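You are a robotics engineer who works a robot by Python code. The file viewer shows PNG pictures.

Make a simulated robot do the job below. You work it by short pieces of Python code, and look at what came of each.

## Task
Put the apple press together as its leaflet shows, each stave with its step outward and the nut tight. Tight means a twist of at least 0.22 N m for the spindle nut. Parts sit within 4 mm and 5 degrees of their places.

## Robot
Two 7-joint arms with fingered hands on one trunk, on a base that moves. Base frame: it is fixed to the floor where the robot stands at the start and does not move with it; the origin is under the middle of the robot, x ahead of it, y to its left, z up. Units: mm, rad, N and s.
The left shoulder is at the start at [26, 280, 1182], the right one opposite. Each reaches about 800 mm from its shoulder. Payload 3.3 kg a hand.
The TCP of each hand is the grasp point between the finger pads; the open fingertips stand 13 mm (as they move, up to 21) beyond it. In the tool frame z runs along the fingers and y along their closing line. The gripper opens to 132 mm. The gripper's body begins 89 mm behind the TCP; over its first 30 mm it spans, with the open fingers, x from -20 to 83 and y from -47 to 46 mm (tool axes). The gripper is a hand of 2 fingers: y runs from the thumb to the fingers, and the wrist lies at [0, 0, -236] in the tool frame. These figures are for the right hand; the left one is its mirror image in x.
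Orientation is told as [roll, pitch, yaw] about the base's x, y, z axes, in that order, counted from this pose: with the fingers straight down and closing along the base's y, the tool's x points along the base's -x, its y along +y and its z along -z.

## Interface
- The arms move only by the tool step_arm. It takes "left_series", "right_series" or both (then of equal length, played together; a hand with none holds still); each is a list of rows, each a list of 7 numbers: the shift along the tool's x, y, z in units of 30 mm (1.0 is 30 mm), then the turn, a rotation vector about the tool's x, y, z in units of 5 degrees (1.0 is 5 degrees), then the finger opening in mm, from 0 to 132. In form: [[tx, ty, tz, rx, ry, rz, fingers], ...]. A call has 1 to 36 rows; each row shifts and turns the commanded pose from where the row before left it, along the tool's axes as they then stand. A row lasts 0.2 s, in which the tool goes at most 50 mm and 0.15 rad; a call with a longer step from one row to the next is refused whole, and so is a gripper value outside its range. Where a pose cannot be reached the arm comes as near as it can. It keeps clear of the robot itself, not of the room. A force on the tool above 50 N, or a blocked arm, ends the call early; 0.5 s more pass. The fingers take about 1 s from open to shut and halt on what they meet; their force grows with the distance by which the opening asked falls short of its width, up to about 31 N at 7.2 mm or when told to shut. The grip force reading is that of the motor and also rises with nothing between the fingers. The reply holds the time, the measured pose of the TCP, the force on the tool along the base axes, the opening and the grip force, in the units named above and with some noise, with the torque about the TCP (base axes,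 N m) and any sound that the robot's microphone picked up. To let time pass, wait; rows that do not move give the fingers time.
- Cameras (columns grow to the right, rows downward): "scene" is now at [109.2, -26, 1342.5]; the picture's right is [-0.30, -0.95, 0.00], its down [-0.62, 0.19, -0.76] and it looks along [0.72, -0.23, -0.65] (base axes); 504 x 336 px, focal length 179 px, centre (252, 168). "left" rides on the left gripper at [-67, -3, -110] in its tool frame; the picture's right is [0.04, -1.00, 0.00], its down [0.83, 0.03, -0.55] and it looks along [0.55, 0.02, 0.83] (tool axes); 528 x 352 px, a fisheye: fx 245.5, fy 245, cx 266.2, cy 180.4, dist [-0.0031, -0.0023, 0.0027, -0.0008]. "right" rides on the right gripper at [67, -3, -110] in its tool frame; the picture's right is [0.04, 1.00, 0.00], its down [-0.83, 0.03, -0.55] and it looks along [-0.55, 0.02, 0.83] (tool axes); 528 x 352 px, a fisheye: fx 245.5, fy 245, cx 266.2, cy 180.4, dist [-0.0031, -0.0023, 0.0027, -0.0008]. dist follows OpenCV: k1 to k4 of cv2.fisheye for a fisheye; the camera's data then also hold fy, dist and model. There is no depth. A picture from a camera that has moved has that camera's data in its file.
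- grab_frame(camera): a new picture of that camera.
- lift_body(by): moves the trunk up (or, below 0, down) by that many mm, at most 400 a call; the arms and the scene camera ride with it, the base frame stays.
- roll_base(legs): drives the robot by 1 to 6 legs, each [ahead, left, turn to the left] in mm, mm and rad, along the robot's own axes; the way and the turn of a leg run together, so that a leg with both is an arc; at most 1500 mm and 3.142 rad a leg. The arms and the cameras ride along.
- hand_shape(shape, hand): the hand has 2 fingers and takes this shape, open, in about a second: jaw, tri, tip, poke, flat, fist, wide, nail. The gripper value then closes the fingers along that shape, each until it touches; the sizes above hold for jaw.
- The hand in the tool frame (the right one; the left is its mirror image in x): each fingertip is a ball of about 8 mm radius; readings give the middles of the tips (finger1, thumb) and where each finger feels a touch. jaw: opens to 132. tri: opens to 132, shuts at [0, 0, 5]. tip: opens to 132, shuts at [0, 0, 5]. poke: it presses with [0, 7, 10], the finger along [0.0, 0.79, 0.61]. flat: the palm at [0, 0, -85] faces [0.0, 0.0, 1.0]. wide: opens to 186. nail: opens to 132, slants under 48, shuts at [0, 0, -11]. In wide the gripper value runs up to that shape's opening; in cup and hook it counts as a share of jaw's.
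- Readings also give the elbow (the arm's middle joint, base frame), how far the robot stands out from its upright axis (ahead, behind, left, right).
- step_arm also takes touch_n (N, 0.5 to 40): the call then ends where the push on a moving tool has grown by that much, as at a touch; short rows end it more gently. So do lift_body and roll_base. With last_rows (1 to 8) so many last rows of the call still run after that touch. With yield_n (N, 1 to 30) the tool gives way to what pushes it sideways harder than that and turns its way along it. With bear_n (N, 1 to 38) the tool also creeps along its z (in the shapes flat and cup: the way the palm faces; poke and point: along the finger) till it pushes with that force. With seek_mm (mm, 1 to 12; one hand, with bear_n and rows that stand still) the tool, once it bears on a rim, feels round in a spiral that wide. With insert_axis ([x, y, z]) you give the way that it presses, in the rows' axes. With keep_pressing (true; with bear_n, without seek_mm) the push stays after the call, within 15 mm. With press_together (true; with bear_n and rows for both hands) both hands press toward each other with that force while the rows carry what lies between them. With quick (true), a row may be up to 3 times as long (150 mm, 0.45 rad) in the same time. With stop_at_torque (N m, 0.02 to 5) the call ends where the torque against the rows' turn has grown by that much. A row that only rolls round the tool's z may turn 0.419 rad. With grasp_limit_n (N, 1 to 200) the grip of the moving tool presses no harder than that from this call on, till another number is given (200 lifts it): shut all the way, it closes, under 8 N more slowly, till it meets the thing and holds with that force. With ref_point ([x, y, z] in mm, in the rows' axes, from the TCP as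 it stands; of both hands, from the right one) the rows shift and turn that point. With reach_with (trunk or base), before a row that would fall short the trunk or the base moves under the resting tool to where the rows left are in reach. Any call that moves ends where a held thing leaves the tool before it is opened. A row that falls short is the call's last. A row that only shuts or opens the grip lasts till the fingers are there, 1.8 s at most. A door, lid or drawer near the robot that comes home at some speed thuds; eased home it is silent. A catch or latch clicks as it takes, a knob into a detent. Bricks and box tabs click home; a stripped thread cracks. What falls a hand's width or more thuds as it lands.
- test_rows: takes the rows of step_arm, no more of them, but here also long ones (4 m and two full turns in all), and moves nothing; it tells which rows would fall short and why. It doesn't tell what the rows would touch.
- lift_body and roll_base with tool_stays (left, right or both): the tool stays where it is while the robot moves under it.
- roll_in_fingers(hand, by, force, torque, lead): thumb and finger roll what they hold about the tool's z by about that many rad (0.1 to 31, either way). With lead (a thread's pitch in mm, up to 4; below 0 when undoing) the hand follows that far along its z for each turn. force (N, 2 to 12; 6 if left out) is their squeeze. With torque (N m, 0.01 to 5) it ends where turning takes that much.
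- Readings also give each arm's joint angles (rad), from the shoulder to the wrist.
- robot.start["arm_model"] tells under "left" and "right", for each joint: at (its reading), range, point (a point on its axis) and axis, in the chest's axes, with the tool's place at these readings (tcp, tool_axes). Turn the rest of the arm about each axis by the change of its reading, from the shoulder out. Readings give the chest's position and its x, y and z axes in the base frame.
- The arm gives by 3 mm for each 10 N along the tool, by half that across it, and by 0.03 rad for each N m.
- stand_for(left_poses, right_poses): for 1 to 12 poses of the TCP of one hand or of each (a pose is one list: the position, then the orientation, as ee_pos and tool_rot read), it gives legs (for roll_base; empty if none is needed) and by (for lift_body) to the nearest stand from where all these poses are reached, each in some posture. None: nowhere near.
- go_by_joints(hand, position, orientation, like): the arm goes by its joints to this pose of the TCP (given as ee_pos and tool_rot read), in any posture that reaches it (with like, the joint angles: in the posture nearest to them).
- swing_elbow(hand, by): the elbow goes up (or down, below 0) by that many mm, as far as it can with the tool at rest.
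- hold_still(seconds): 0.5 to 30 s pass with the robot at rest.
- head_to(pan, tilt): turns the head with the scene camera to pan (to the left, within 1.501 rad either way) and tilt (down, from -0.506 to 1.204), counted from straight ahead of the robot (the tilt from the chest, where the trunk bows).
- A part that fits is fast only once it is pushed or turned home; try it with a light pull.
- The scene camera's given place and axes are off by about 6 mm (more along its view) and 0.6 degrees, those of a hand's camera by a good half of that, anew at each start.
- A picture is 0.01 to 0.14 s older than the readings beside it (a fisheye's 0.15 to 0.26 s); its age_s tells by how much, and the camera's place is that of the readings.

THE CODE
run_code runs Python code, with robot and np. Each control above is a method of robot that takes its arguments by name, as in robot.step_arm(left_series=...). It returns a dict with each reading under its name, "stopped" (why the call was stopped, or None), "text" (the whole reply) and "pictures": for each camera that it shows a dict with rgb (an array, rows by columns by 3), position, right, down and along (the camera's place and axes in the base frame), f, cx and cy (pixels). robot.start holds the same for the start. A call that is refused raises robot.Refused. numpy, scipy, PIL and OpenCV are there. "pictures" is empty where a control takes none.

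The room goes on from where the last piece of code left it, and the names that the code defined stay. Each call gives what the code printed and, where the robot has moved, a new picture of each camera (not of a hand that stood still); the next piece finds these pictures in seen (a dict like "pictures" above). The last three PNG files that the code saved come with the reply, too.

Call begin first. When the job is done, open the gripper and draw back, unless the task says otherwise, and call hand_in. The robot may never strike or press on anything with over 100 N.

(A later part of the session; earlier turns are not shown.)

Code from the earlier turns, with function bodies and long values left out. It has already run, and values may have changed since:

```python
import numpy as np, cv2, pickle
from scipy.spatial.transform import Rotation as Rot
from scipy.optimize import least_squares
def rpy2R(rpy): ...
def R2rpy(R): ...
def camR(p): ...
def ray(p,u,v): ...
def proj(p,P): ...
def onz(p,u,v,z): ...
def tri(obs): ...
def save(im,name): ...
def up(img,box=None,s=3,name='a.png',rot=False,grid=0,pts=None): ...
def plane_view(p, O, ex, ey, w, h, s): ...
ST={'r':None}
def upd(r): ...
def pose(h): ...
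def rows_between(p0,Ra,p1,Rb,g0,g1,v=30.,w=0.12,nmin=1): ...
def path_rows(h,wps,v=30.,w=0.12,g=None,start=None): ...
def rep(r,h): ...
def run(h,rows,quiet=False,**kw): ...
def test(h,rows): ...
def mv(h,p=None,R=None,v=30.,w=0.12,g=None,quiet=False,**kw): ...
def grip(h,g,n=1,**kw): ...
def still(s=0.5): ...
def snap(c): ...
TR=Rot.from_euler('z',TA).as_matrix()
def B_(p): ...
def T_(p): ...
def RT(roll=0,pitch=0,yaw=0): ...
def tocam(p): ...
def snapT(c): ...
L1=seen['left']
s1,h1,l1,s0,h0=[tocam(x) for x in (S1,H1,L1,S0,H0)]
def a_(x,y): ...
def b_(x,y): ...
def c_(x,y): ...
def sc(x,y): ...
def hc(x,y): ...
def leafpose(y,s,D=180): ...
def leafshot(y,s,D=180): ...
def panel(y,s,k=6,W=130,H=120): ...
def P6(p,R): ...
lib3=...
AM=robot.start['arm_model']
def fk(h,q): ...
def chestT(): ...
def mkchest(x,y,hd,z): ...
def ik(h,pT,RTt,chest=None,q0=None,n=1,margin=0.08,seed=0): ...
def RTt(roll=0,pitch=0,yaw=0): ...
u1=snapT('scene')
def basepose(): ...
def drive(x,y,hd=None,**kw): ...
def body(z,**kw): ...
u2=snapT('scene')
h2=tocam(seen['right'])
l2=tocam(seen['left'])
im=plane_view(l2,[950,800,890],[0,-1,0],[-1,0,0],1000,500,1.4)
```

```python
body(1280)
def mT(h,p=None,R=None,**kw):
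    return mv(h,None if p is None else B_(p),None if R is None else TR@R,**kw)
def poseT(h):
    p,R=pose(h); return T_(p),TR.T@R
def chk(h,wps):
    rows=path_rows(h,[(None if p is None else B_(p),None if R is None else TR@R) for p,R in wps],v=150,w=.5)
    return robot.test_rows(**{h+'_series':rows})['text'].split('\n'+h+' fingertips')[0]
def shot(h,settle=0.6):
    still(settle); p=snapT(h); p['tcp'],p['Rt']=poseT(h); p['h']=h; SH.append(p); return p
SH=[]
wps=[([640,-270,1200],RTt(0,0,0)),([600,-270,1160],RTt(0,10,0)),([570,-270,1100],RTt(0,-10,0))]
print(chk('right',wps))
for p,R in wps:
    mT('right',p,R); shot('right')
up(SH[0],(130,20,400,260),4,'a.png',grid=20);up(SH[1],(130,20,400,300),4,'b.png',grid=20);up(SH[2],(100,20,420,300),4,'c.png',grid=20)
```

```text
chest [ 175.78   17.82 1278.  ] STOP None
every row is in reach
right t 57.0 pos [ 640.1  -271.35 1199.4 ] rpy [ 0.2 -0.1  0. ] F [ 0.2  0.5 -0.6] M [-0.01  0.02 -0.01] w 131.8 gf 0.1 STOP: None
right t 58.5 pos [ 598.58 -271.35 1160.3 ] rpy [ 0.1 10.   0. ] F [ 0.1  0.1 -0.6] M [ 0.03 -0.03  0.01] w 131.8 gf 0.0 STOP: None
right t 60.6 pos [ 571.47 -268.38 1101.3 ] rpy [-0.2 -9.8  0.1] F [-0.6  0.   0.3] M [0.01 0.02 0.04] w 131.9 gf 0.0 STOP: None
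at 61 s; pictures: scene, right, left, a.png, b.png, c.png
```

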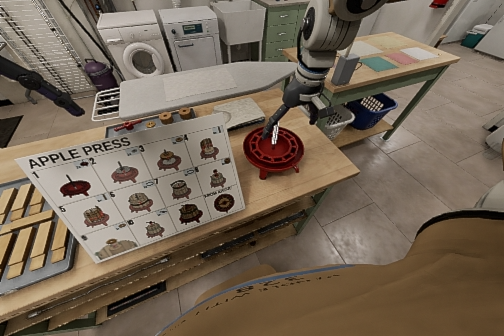

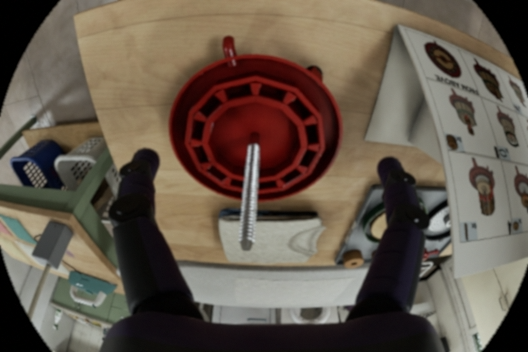

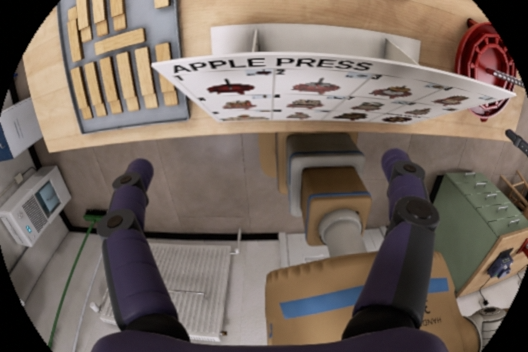

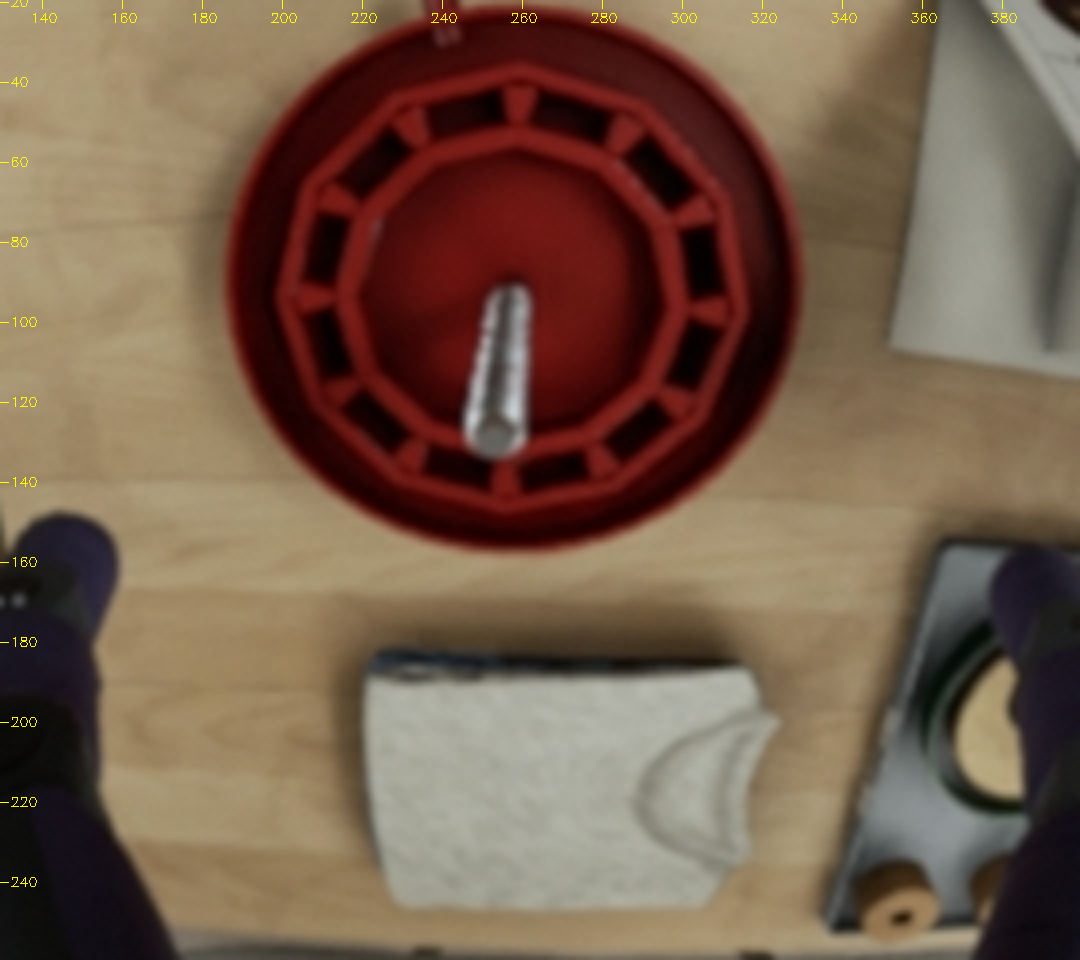

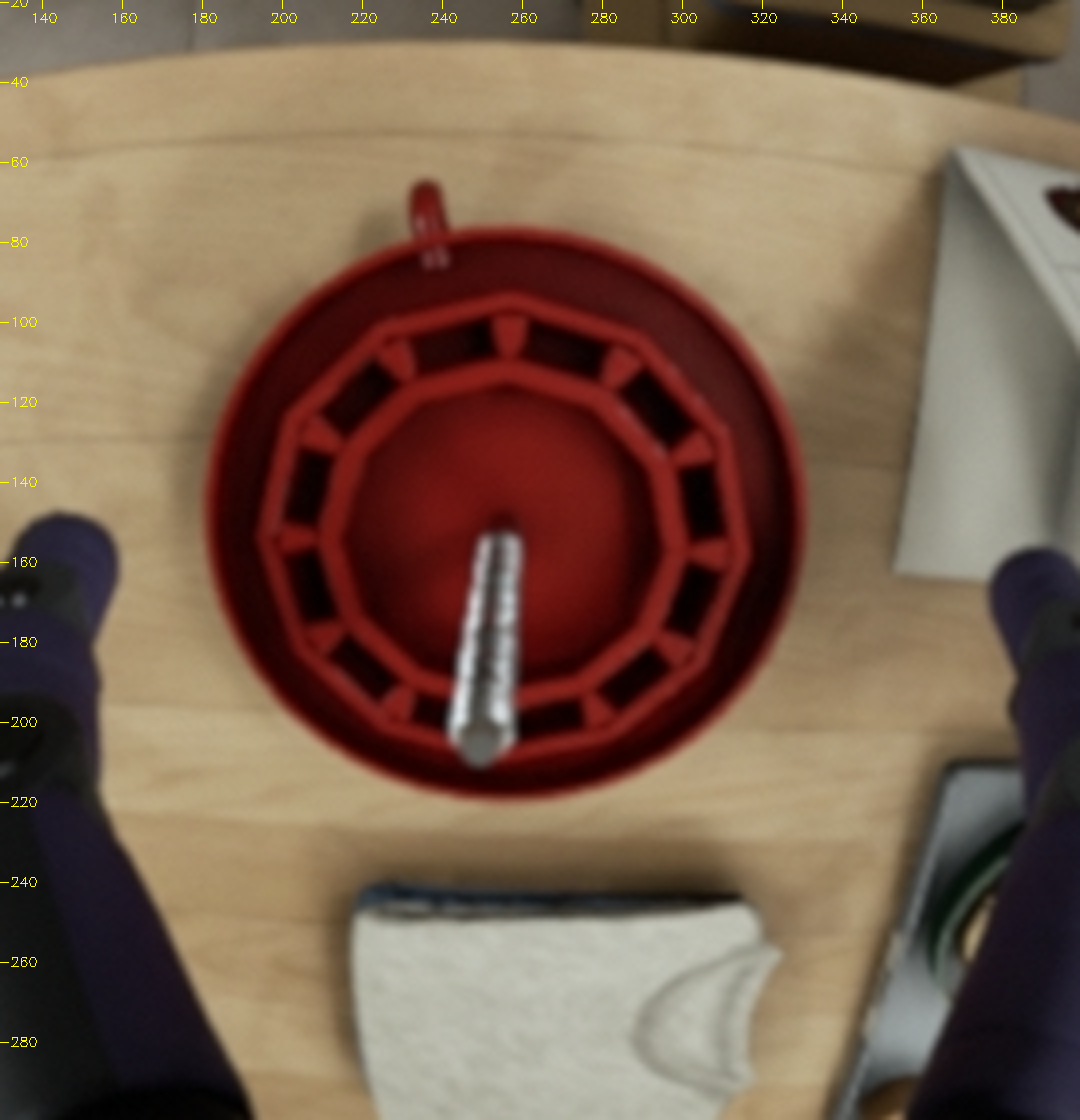

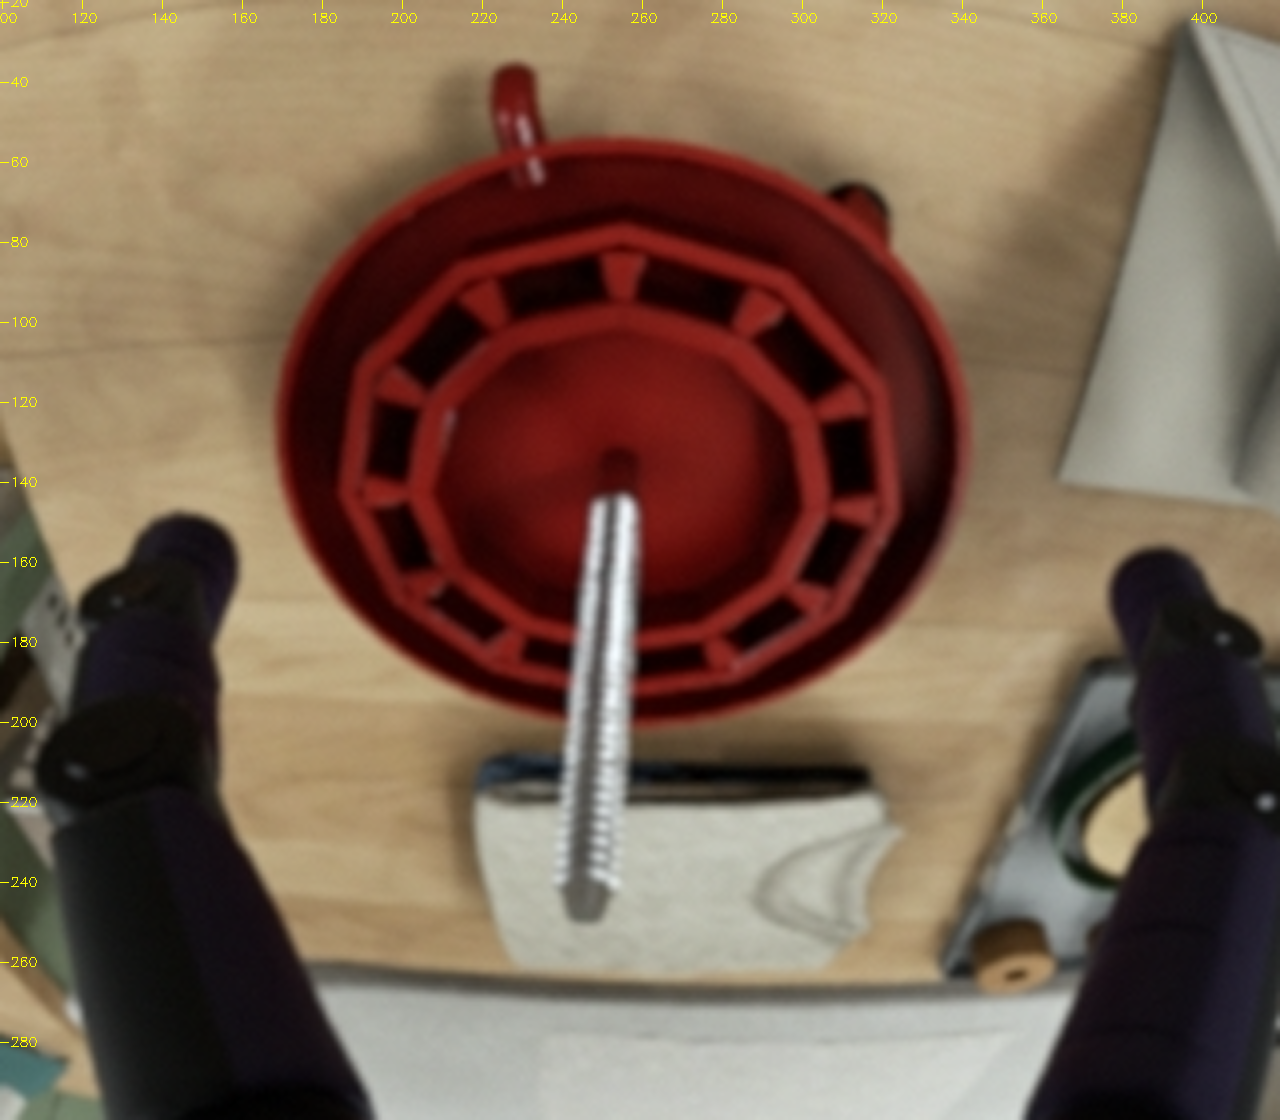

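```python
def orbit(yaw,rad,z,tilt=0,C=(657,-270)):
    a=np.radians(yaw); return ([C[0]-rad*np.cos(a),C[1]-rad*np.sin(a),z],RTt(0,tilt,yaw))
print(ST['r']['right_joint angles'])
seq=[orbit(0,40,1150,10),orbit(-45,50,1140,5),orbit(-90,40,1150,10),orbit(-45,20,1200,0),orbit(45,70,1130,0),orbit(90,60,1140,10),orbit(135,40,1150,10),orbit(180,30,1160,15),orbit(90,30,1200,0),orbit(0,30,1170,0)]
print(chk('right',seq))
```

```text
[2.346, 0.649, -2.168, 1.997, -1.192, 0.332, 1.269]
right hand would fall short: row 21, 22 (row 21: joint 3, 5 at its end (1 is at the shoulder); short by 5.0 mm and 0.14 rad; another posture of the arm reaches the last pose; with reach_with the robot looks for a place from which the rows are in reach)
at 61 s; pictures: scene
```

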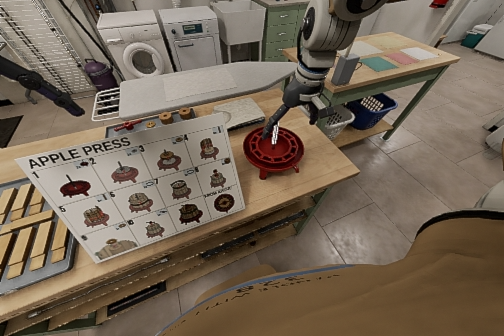

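```python
seq=[orbit(0,40,1150,10),orbit(-45,50,1140,5),orbit(-90,40,1150,10),orbit(-45,20,1170,0),orbit(45,70,1130,0),orbit(90,60,1140,10),orbit(135,40,1150,10),orbit(180,30,1150,10),orbit(90,30,1160,0),orbit(0,30,1160,0)]
t=chk('right',seq); print(t)
if 'every row' in t:
    for p,R in seq:
        mT('right',p,R,w=.14); shot('right',0.8)
    ims=[plane_view(p,[790,-140,965],[0,-1,0],[-1,0,0],260,260,1.5) for p in SH[1:13]]
    save(np.vstack([np.hstack(ims[i:i+4]) for i in (0,4,8)]),'a.png')
```

```text
every row is in reach
right t 62.8 pos [ 615.21 -271.55 1148.3 ] rpy [-0.2  9.5  0.1] F [-0.5  0.6 -0.6] M [0.03 0.01 0.04] w 131.9 gf 0.0 STOP: None
right t 65.3 pos [ 620.86 -234.5  1141.9 ] rpy [ -0.1   5.4 -45.1] F [ 0.5 -0.2 -0.3] M [-0.04 -0.03  0.01] w 131.9 gf 0.0 STOP: None
right t 67.7 pos [ 656.48 -230.2  1151.2 ] rpy [  0.2   9.9 -90.2] F [0.  0.7 0.2] M [-0.   -0.02  0.02] w 131.9 gf 0.0 STOP: None
right t 70.0 pos [ 644.3 -256.3 1167.9] rpy [  0.2   0.1 -45.2] F [-0.6  0.  -0.6] M [-0.02  0.03  0.04] w 131.9 gf 0.1 STOP: None
right t 73.6 pos [ 606.36 -319.8  1130.9 ] rpy [ 0.3  0.1 45. ] F [-0.1 -0.5  0.1] M [-0.01  0.02 -0.02] w 131.9 gf 0.1 STOP: None
right t 75.9 pos [ 657.08 -331.12 1140.2 ] rpy [ 0.3 10.1 90.5] F [ 0.1 -0.1 -0.8] M [ 0.02 -0.01 -0.01] w 131.9 gf 0.1 STOP: None
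right t 78.4 pos [ 685.16 -297.27 1150.4 ] rpy [  0.1  10.1 135.2] F [ 0.1 -0.6  0.3] M [-0.04  0.01 -0.03] w 131.9 gf 0.1 STOP: None
right t 80.9 pos [ 688.03 -269.78 1150.  ] rpy [  -0.2   10.  -179.8] F [ 0.4 -0.2  0. ] M [-0.02  0.05  0.04] w 131.9 gf 0.3 STOP: None
right t 84.4 pos [ 657.31 -300.47 1162.3 ] rpy [ 0.1  0.  89.8] F [ 0.5  1.  -1.2] M [-0.03 -0.01  0.02] w 131.9 gf 0.1 STOP: None
right t 88.1 pos [ 626.37 -270.84 1158.1 ] rpy [ 0.1 -0.5  0.1] F [0.1 0.8 0.1] M [ 0.01 -0.02 -0.04] w 131.9 gf 0.1 STOP: None
at 89 s; pictures: scene, right, a.png
```

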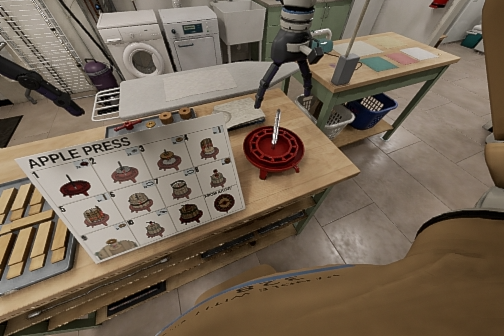

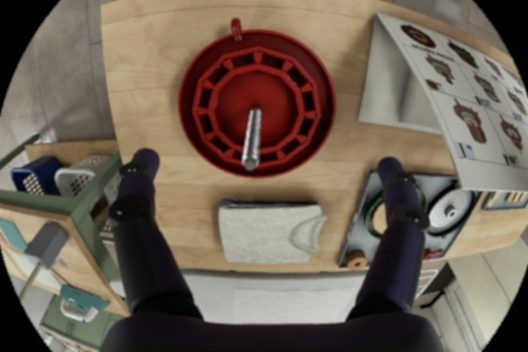

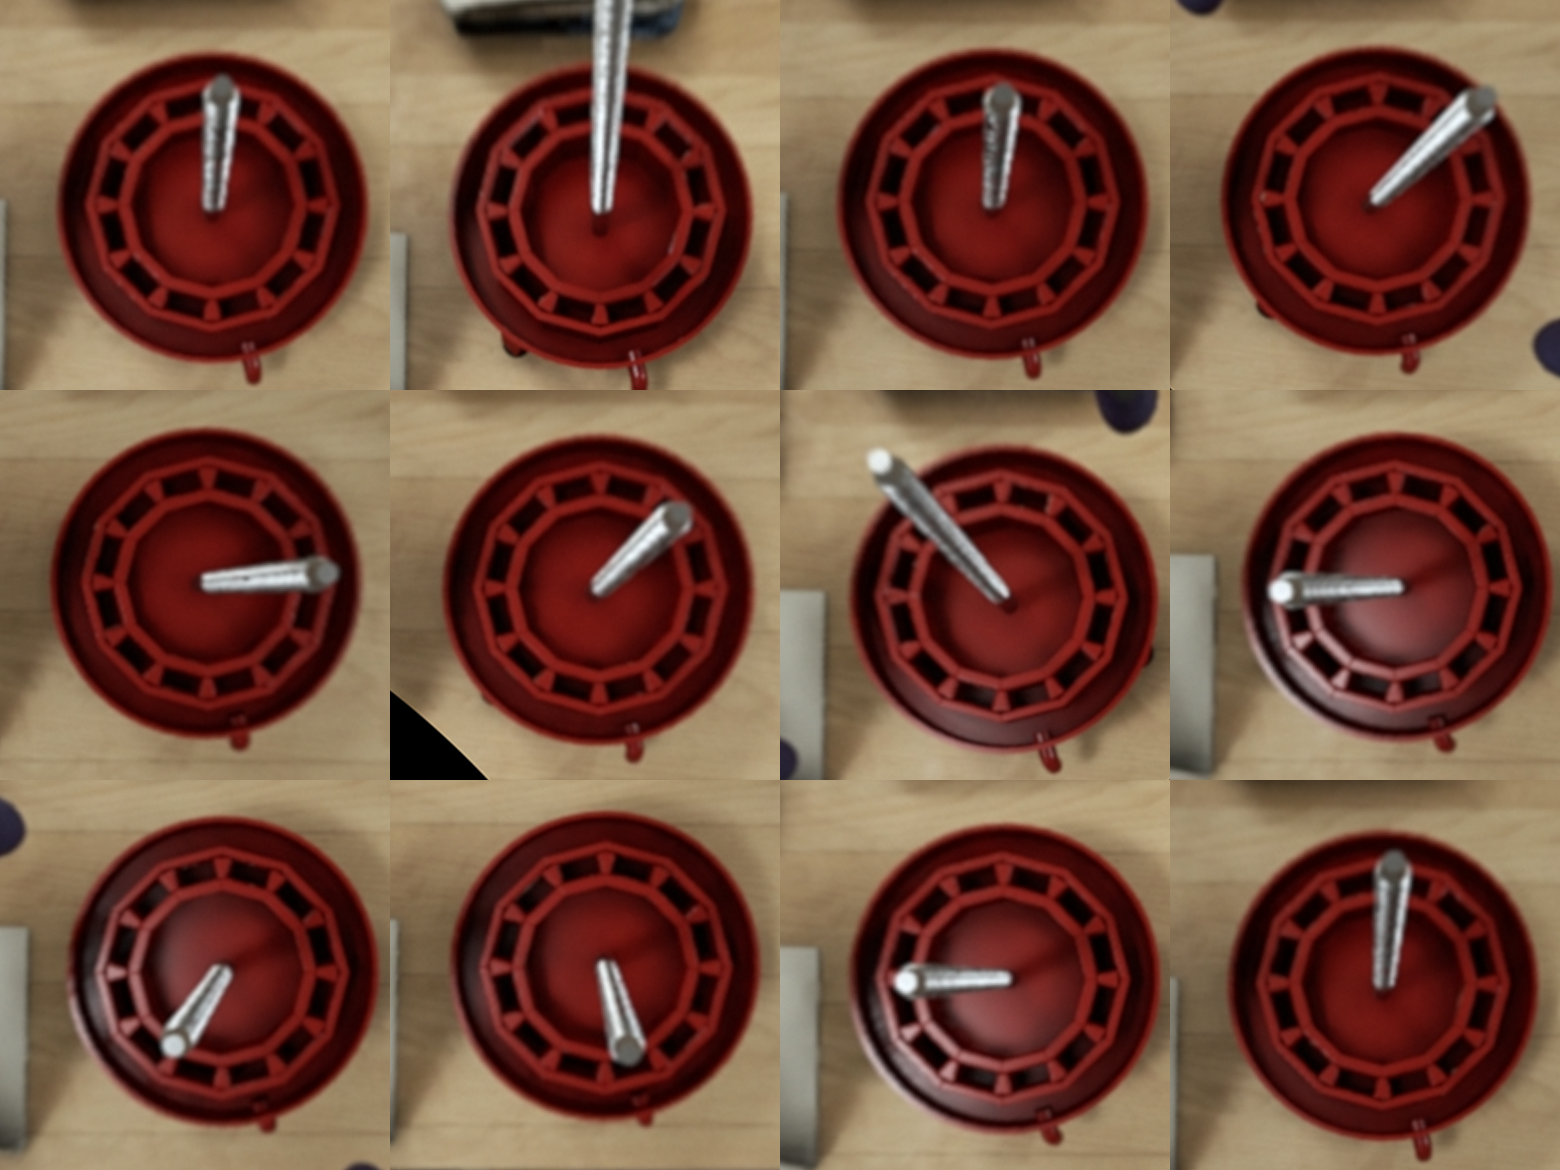

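```python
from scipy.ndimage import map_coordinates, gaussian_filter
def samp(p,P,ch=0):
    uv=proj(p,P); im=p['rgb'].astype(float)
    im=im[...,ch] if ch is not None else im.mean(2)
    return map_coordinates(im,[uv[...,1],uv[...,0]],order=1,mode='nearest')
rr,aa=np.meshgrid(np.arange(52,88,.75),np.radians(np.arange(0,360,.75)),indexing='ij')
def ringP(c,z,ph,r=rr,a=aa): return np.stack([c[0]+r*np.cos(a+ph),c[1]+r*np.sin(a+ph),np.full_like(r,z)],-1)
def norm_(I,M):
    L=np.log(I+10)
    mean=gaussian_filter((L*M).sum(0),25,mode='wrap')/np.maximum(gaussian_filter(M.sum(0).astype(float),25,mode='wrap'),1e-3)
    return L-mean
def getmask(p,P):
    R_,G_,B2=[samp(p,P,c) for c in range(3)]
    m=(G_<0.55*R_+18)
    return cv2.erode(m.astype(np.uint8),np.ones((5,7)))>0
# symmetric template from view 3
def symcost(x,p):
    P=ringP(x[:2],965,0); M=getmask(p,ringP([655,-272],965,0)); L=norm_(samp(p,P),M)
    Ls=(L*M).reshape(len(rr),12,-1); Ms=M.reshape(len(rr),12,-1); T=Ls.sum(1)/np.maximum(Ms.sum(1),1)
    return ((Ls-T[:,None])*Ms).ravel()
sol=least_squares(symcost,[655,-272],args=(SH[3],),diff_step=1e-4); print(sol.x)
P=ringP(sol.x,965,0); M=getmask(SH[3],P); L=norm_(samp(SH[3],P),M)
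T=(L*M).reshape(len(rr),12,-1).sum(1)/np.maximum(M.reshape(len(rr),12,-1).sum(1),1)
TT=np.tile(T,(1,12))
def warpP(x):
    u=rr*np.cos(aa);v=rr*np.sin(aa)
    return np.stack([x[0]+(1+x[2])*u+x[3]*v,x[1]+x[4]*u+(1+x[5])*v,np.full_like(u,965.)],-1)
def fitring(p,c0=(655,-272)):
    best=None
    for dx in range(-9,10,3):
        for dy in range(-9,10,3):
            x=np.array([c0[0]+dx,c0[1]+dy,0,0,0,0.]);P=warpP(x);M=getmask(p,P)
            e=(((norm_(samp(p,P),M)-TT)*M)**2).sum()/M.sum()
            if best is None or e<best[0]: best=(e,x)
    x=best[1]
    for it in range(2):
        M=getmask(p,warpP(x))
        f=lambda d:((norm_(samp(p,warpP(x+d*[1,1,.01,.01,.01,.01])),M)-TT)*M).ravel()
        s=least_squares(f,np.zeros(6),jac=lambda d:np.stack([(f(d+.15*e)-f(d-.15*e))/.3 for e in np.eye(6)],1),loss='soft_l1',f_scale=.2); x=x+s.x*[1,1,.01,.01,.01,.01]
    return x,np.sqrt((s.fun**2).sum()/M.sum())
FITS=[]
for p in SH:
    x,e=fitring(p); FITS.append(x); print(np.round(x*[1,1,100,100,100,100],2),round(e,3))
save(cv2.resize(np.clip(128+np.tile(T,(1,3))*110,0,255),None,fx=8,fy=8),'a.png')
```

```text
[ 657.87 -267.81]
[ 631.04 -255.87  -11.81   11.7    14.7   -14.03] 0.382
[ 653.15 -269.04   13.46   -1.1    -1.88   -0.57] 0.447
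[ 648.76 -268.19    9.68   -1.12   -2.51   -2.35] 0.484
[ 656.13 -269.23   13.79   -2.38   -2.98   -0.37] 0.458
[ 660.25 -266.79   12.84   -4.66   -4.86    0.39] 0.414
[ 649.01 -280.21    0.53   -3.88   -3.98   11.1 ] 0.437
[ 660.49 -267.95   13.61   -5.41   -4.08    0.68] 0.417
[ 640.23 -278.97    7.88    1.11   10.37    3.59] 0.518
[ 667.34 -255.76   -3.16   -6.52    0.83  -15.85] 0.43
[ 640.23 -262.49  -11.9    21.41    6.72  -11.6 ] 0.388
[ 638.33 -257.36   -8.13    2.43    6.61  -10.76] 0.424
[ 647.08 -259.7     4.01    3.24   13.24  -26.  ] 0.433
[ 650.54 -269.83   13.54    2.42    2.55   -0.3 ] 0.457
at 89 s; pictures: a.png
```

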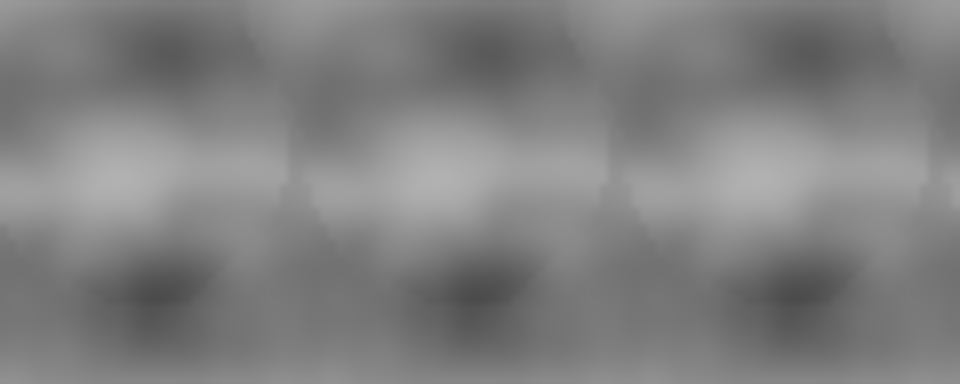

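```python
def symcost(x,p):
    P=ringP(x[:2],965,0); M=getmask(p,ringP([655,-282],965,0)); L=norm_(samp(p,P),M)
    Ls=(L*M).reshape(len(rr),12,-1); Ms=M.reshape(len(rr),12,-1); T=Ls.sum(1)/np.maximum(Ms.sum(1),1)
    return ((Ls-T[:,None])*Ms).ravel()
sol=least_squares(symcost,[655,-282],args=(SH[3],),diff_step=2e-4); print(sol.x)
P=ringP(sol.x,965,0); M=getmask(SH[3],P); L=norm_(samp(SH[3],P),M)
T=(L*M).reshape(len(rr),12,-1).sum(1)/np.maximum(M.reshape(len(rr),12,-1).sum(1),1)
TT=np.tile(T,(1,12))
FITS=[]
for p in SH:
    x,e=fitring(p,(657,-282)); FITS.append(x); print(np.round(x*[1,1,100,100,100,100],2),round(e,3))
save(cv2.resize(np.clip(128+np.tile(T,(1,3))*110,0,255),None,fx=8,fy=8),'a.png')
```

```text
[ 655.67 -281.16]
[ 657.93 -281.53    1.     -0.33   -0.22    0.32] 0.125
[ 653.55 -281.13    0.29   -0.27   -0.24   -0.31] 0.121
[ 649.42 -280.04   -1.74   -0.39   -0.29   -2.01] 0.148
[ 655.73 -281.16    0.44   -0.22   -0.27   -0.41] 0.123
[ 657.73 -277.91   -0.19   -0.26   -0.16   -0.32] 0.129
[ 661.68 -278.05   -0.02   -0.09    0.14    0.18] 0.129
[ 657.94 -279.13    0.23   -0.3    -0.16    0.06] 0.128
[ 652.52 -287.24   -0.33    0.03   -0.21   -1.31] 0.159
[ 658.96 -289.62   -0.1     0.24   -0.16   -0.77] 0.192
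[ 661.89 -287.46   -0.18   -0.29    0.37   -0.4 ] 0.153
[ 665.29 -283.08   -0.52   -0.18    0.03   -0.69] 0.139
[ 657.76 -288.28    0.03    0.17    0.08   -0.67] 0.179
[ 654.74 -281.48    0.03   -0.3    -0.33   -0.71] 0.129
at 89 s; pictures: a.png
```

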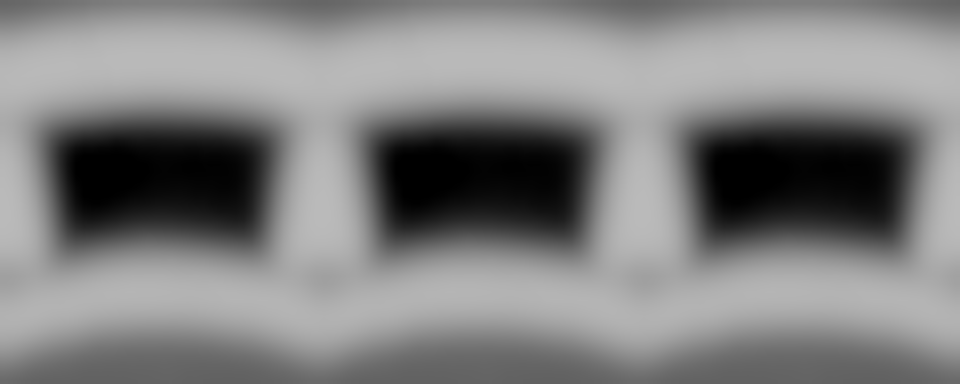

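```python
for p in SH[:4]: print(p['Rt'].T@(p['position']-p['tcp']),(p['Rt'].T@camR(p)).round(4).ravel()*100)
A12=np.radians(np.arange(12)*30.); U12=np.stack([70*np.cos(A12),70*np.sin(A12)],1)
OBS=[]
for p,x in zip(SH,FITS):
    u,v=U12.T; P=np.stack([x[0]+(1+x[2])*u+x[3]*v,x[1]+x[4]*u+(1+x[5])*v,np.full(12,965.)],1); OBS.append(proj(p,P))
def corr(p,c,d=None):
    q=dict(p); Rc=camR(p); pos=p['position']+Rc@c[:3]; Rn=Rc@Rot.from_rotvec(c[3:6]).as_matrix()
    if d is not None:
        pos=pos+d[:3]; Rn=Rot.from_rotvec(d[3:]).as_matrix()@Rn
    q['position']=pos; q['right'],q['down'],q['along']=Rn.T; return q
def res(x):
    c=x[:6]; cx,cy,z,s,ph=x[6:11]; D=x[11:].reshape(-1,6); out=[]
    P=np.stack([cx+70*s*np.cos(A12+ph),cy+70*s*np.sin(A12+ph),np.full(12,z)],1)
    for p,o,d in zip(SH,OBS,D):
        out+= [((proj(corr(p,c,d),P)-o)/.35).ravel(), d[:3]/.4, d[3:]/.002]
    out+=[c[:3]/4,c[3:]/.008]
    return np.concatenate(out)
x0=np.r_[np.zeros(6),657,-282,965,1,0,np.zeros(6*len(OBS))]
s=least_squares(res,x0,x_scale='jac'); cov=np.linalg.inv(s.jac.T@s.jac); sd=np.sqrt(np.diag(cov))
print('cam',s.x[:3],np.degrees(s.x[3:6]),sd[:3],np.degrees(sd[3:6])); print('ring',s.x[6:10],np.degrees(s.x[10]),sd[6:11]); print(np.sqrt((s.fun**2).mean()))
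print(s.x[11:].reshape(-1,6)*[1,1,1,57,57,57])
```

```text
[  65.08   -2.78 -110.34] [  4.24 -83.35 -55.09  99.91   3.47   2.48  -0.16 -55.14  83.43]
[  66.01   -1.09 -109.38] [  4.18 -83.27 -55.21  99.91   3.59   2.13   0.21 -55.25  83.34]
[  67.2    -1.99 -109.02] [  4.06 -83.22 -55.29  99.92   3.42   2.19   0.05 -55.33  83.3 ]
[  67.09   -2.45 -111.08] [  4.03 -83.21 -55.32  99.92   3.31   2.3   -0.08 -55.38  83.26]
cam [-3.48  2.99 -4.55] [0.17 0.23 0.28] [1.02 1.21 2.09] [0.13 0.21 0.28]
ring [ 660.14 -283.47  951.32    1.06] -0.16893311461505167 [0.27 0.25 2.25 0.01 0.01]
0.3778259865266701
[[-0.2  -0.02 -0.11 -0.    0.13 -0.03]
 [ 0.19 -0.    0.04  0.01 -0.07  0.02]
 [-0.26 -0.22  0.09 -0.06  0.05 -0.05]
 [-0.11  0.   -0.13  0.01  0.1   0.02]
 [-0.15  0.18 -0.08  0.08  0.1  -0.  ]
 [ 0.02  0.02 -0.2   0.05 -0.   -0.01]
 [ 0.14  0.03 -0.13  0.03 -0.03 -0.02]
 [ 0.22 -0.02  0.03  0.03 -0.08  0.03]
 [-0.17  0.11  0.01  0.08  0.06  0.09]
 [ 0.13 -0.    0.05  0.01 -0.06 -0.09]
 [-0.12 -0.28  0.27 -0.14  0.09  0.  ]
 [ 0.2   0.16  0.05  0.11 -0.09 -0.01]
 [ 0.11  0.05  0.11  0.03 -0.04  0.01]]
at 89 s; pictures: none, as the robot has not moved
```

```python
A=[];Bq=[]
for i in range(6):
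    p=snapT('right'); t,R=poseT('right'); A.append(np.r_[p['position'],p['along']*1000]);Bq.append(np.r_[t,np.degrees(R2rpy(R))])
print(np.std(A,0),np.std(Bq,0))
seq=[orbit(0,90,1100,-15),orbit(0,110,1020,-35),orbit(0,120,1000,-15),orbit(0,100,1030,10),orbit(45,110,1020,-25),orbit(80,100,1030,5),orbit(45,110,1100,0),orbit(0,100,1130,0)]
t=chk('right',seq); print(t)
```

```text
[0. 0. 0. 0. 0. 0.] [0. 0. 0. 0. 0. 0.]
right hand would fall short: row 2 (row 2: joint 3, 4 at its end (1 is at the shoulder); short by 7.0 mm and 0.035 rad; another posture of the arm reaches the last pose; with reach_with the robot looks for a place from which the rows are in reach)
at 89 s; pictures: scene
```

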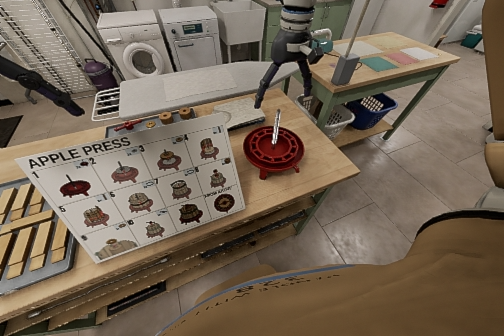

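```python
A=[];Bq=[]
for i in range(6):
    still(.5); t,R=poseT('right'); p=snapT('right');  A.append(np.r_[p['position'],p['along']*1000]);Bq.append(np.r_[t,np.degrees(R2rpy(R))])
print(np.std(A,0),np.std(Bq,0)); print(np.array(A)); print(np.array(Bq))
print(robot.grab_frame(camera='right').keys())
seq=[orbit(0,90,1100,-10),orbit(0,110,1010,-25),orbit(0,120,1000,-10),orbit(0,100,1030,10),orbit(45,110,1020,-20),orbit(80,100,1030,5),orbit(45,110,1100,0),orbit(0,100,1130,0)]
t=chk('right',seq); print(t)
```

```text
[0.   0.   0.   0.01 0.04 0.  ] [0. 0. 0. 0. 0. 0.]
[[ 557.97 -272.96 1267.2   556.69   24.36 -830.4 ]
 [ 557.97 -272.96 1267.2   556.69   24.36 -830.4 ]
 [ 557.97 -272.96 1267.2   556.69   24.36 -830.4 ]
 [ 557.97 -272.96 1267.2   556.69   24.36 -830.4 ]
 [ 557.97 -272.96 1267.2   556.67   24.46 -830.4 ]
 [ 557.97 -272.96 1267.2   556.69   24.36 -830.4 ]]
[[ 626.35 -270.75 1157.9     0.06   -0.34   -0.06]
 [ 626.35 -270.75 1157.9     0.06   -0.34   -0.06]
 [ 626.35 -270.75 1157.9     0.06   -0.34   -0.06]
 [ 626.35 -270.75 1157.9     0.06   -0.34   -0.06]
 [ 626.35 -270.75 1157.9     0.06   -0.34   -0.06]
 [ 626.35 -270.75 1157.9     0.06   -0.34   -0.06]]
dict_keys(['stopped', 'text', 'taken', 'pictures'])
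every row is in reach
at 92 s; pictures: scene
```

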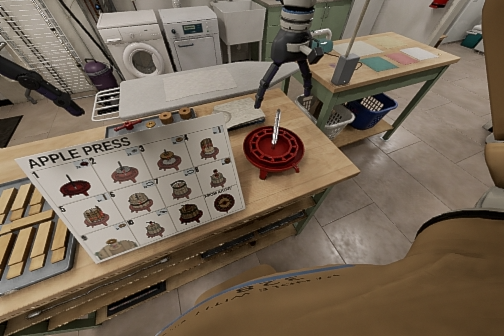

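```python
n0=len(SH)
for p,R in seq:
    r=mT('right',p,R,w=.14,v=25); shot('right',0.8)
    if r['stopped']: break
ims=[plane_view(p,[790,-150,951],[0,-1,0],[-1,0,0],260,260,1.5) for p in SH[n0:n0+8]]
save(np.vstack([np.hstack(ims[i:i+4]) for i in (0,4)]),'a.png')
up(SH[n0+1],None,3,'b.png',grid=20);up(SH[n0+3],None,3,'c.png',grid=20)
```

```text
right t 93.3 pos [ 565.91 -268.83 1101.1 ] rpy [-0.2 -9.7 -0.1] F [ 0.1 -0.3 -1. ] M [ 0.01  0.01 -0.01] w 131.9 gf 0.0 STOP: None
right t 95.3 pos [ 546.53 -270.03 1009.3 ] rpy [ -0.1 -25.2  -0.1] F [-0.3  0.8 -0.9] M [-0.02  0.   -0.03] w 131.9 gf 0.1 STOP: None
right t 96.9 pos [ 537.8  -270.96 1000.  ] rpy [ 0.1 -9.9  0.1] F [-0.4  0.6 -0.9] M [-0.01 -0.   -0.02] w 131.9 gf 0.0 STOP: None
right t 98.7 pos [ 557.4  -268.57 1030.5 ] rpy [ 0.3 10.1  0.2] F [1.  0.  0.1] M [-0.02  0.03  0.  ] w 131.9 gf 0.1 STOP: None
right t 101.4 pos [ 579.97 -347.97 1019.7 ] rpy [ -0.1 -20.2  45. ] F [ 0.1 -0.9 -0.2] M [-0.    0.02  0.01] w 131.9 gf 0.0 STOP: None
right t 103.9 pos [ 639.76 -367.25 1027.  ] rpy [ 0.3  4.8 80.2] F [-0.4  0.6  0.4] M [-0.02  0.   -0.03] w 131.9 gf 0.0 STOP: None
right t 106.7 pos [ 579.58 -348.07 1101.  ] rpy [ 0.1  0.3 45.1] F [ 0.4 -0.4  0.6] M [-0.    0.01 -0.01] w 131.9 gf 0.1 STOP: None
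right t 109.7 pos [ 557.57 -270.08 1130.5 ] rpy [ 0.1 -0.5 -0.2] F [-0.6  0.2  1.4] M [-0.04  0.    0.  ] w 131.9 gf 0.1 STOP: None
at 111 s; pictures: scene, right, a.png, b.png, c.png
```

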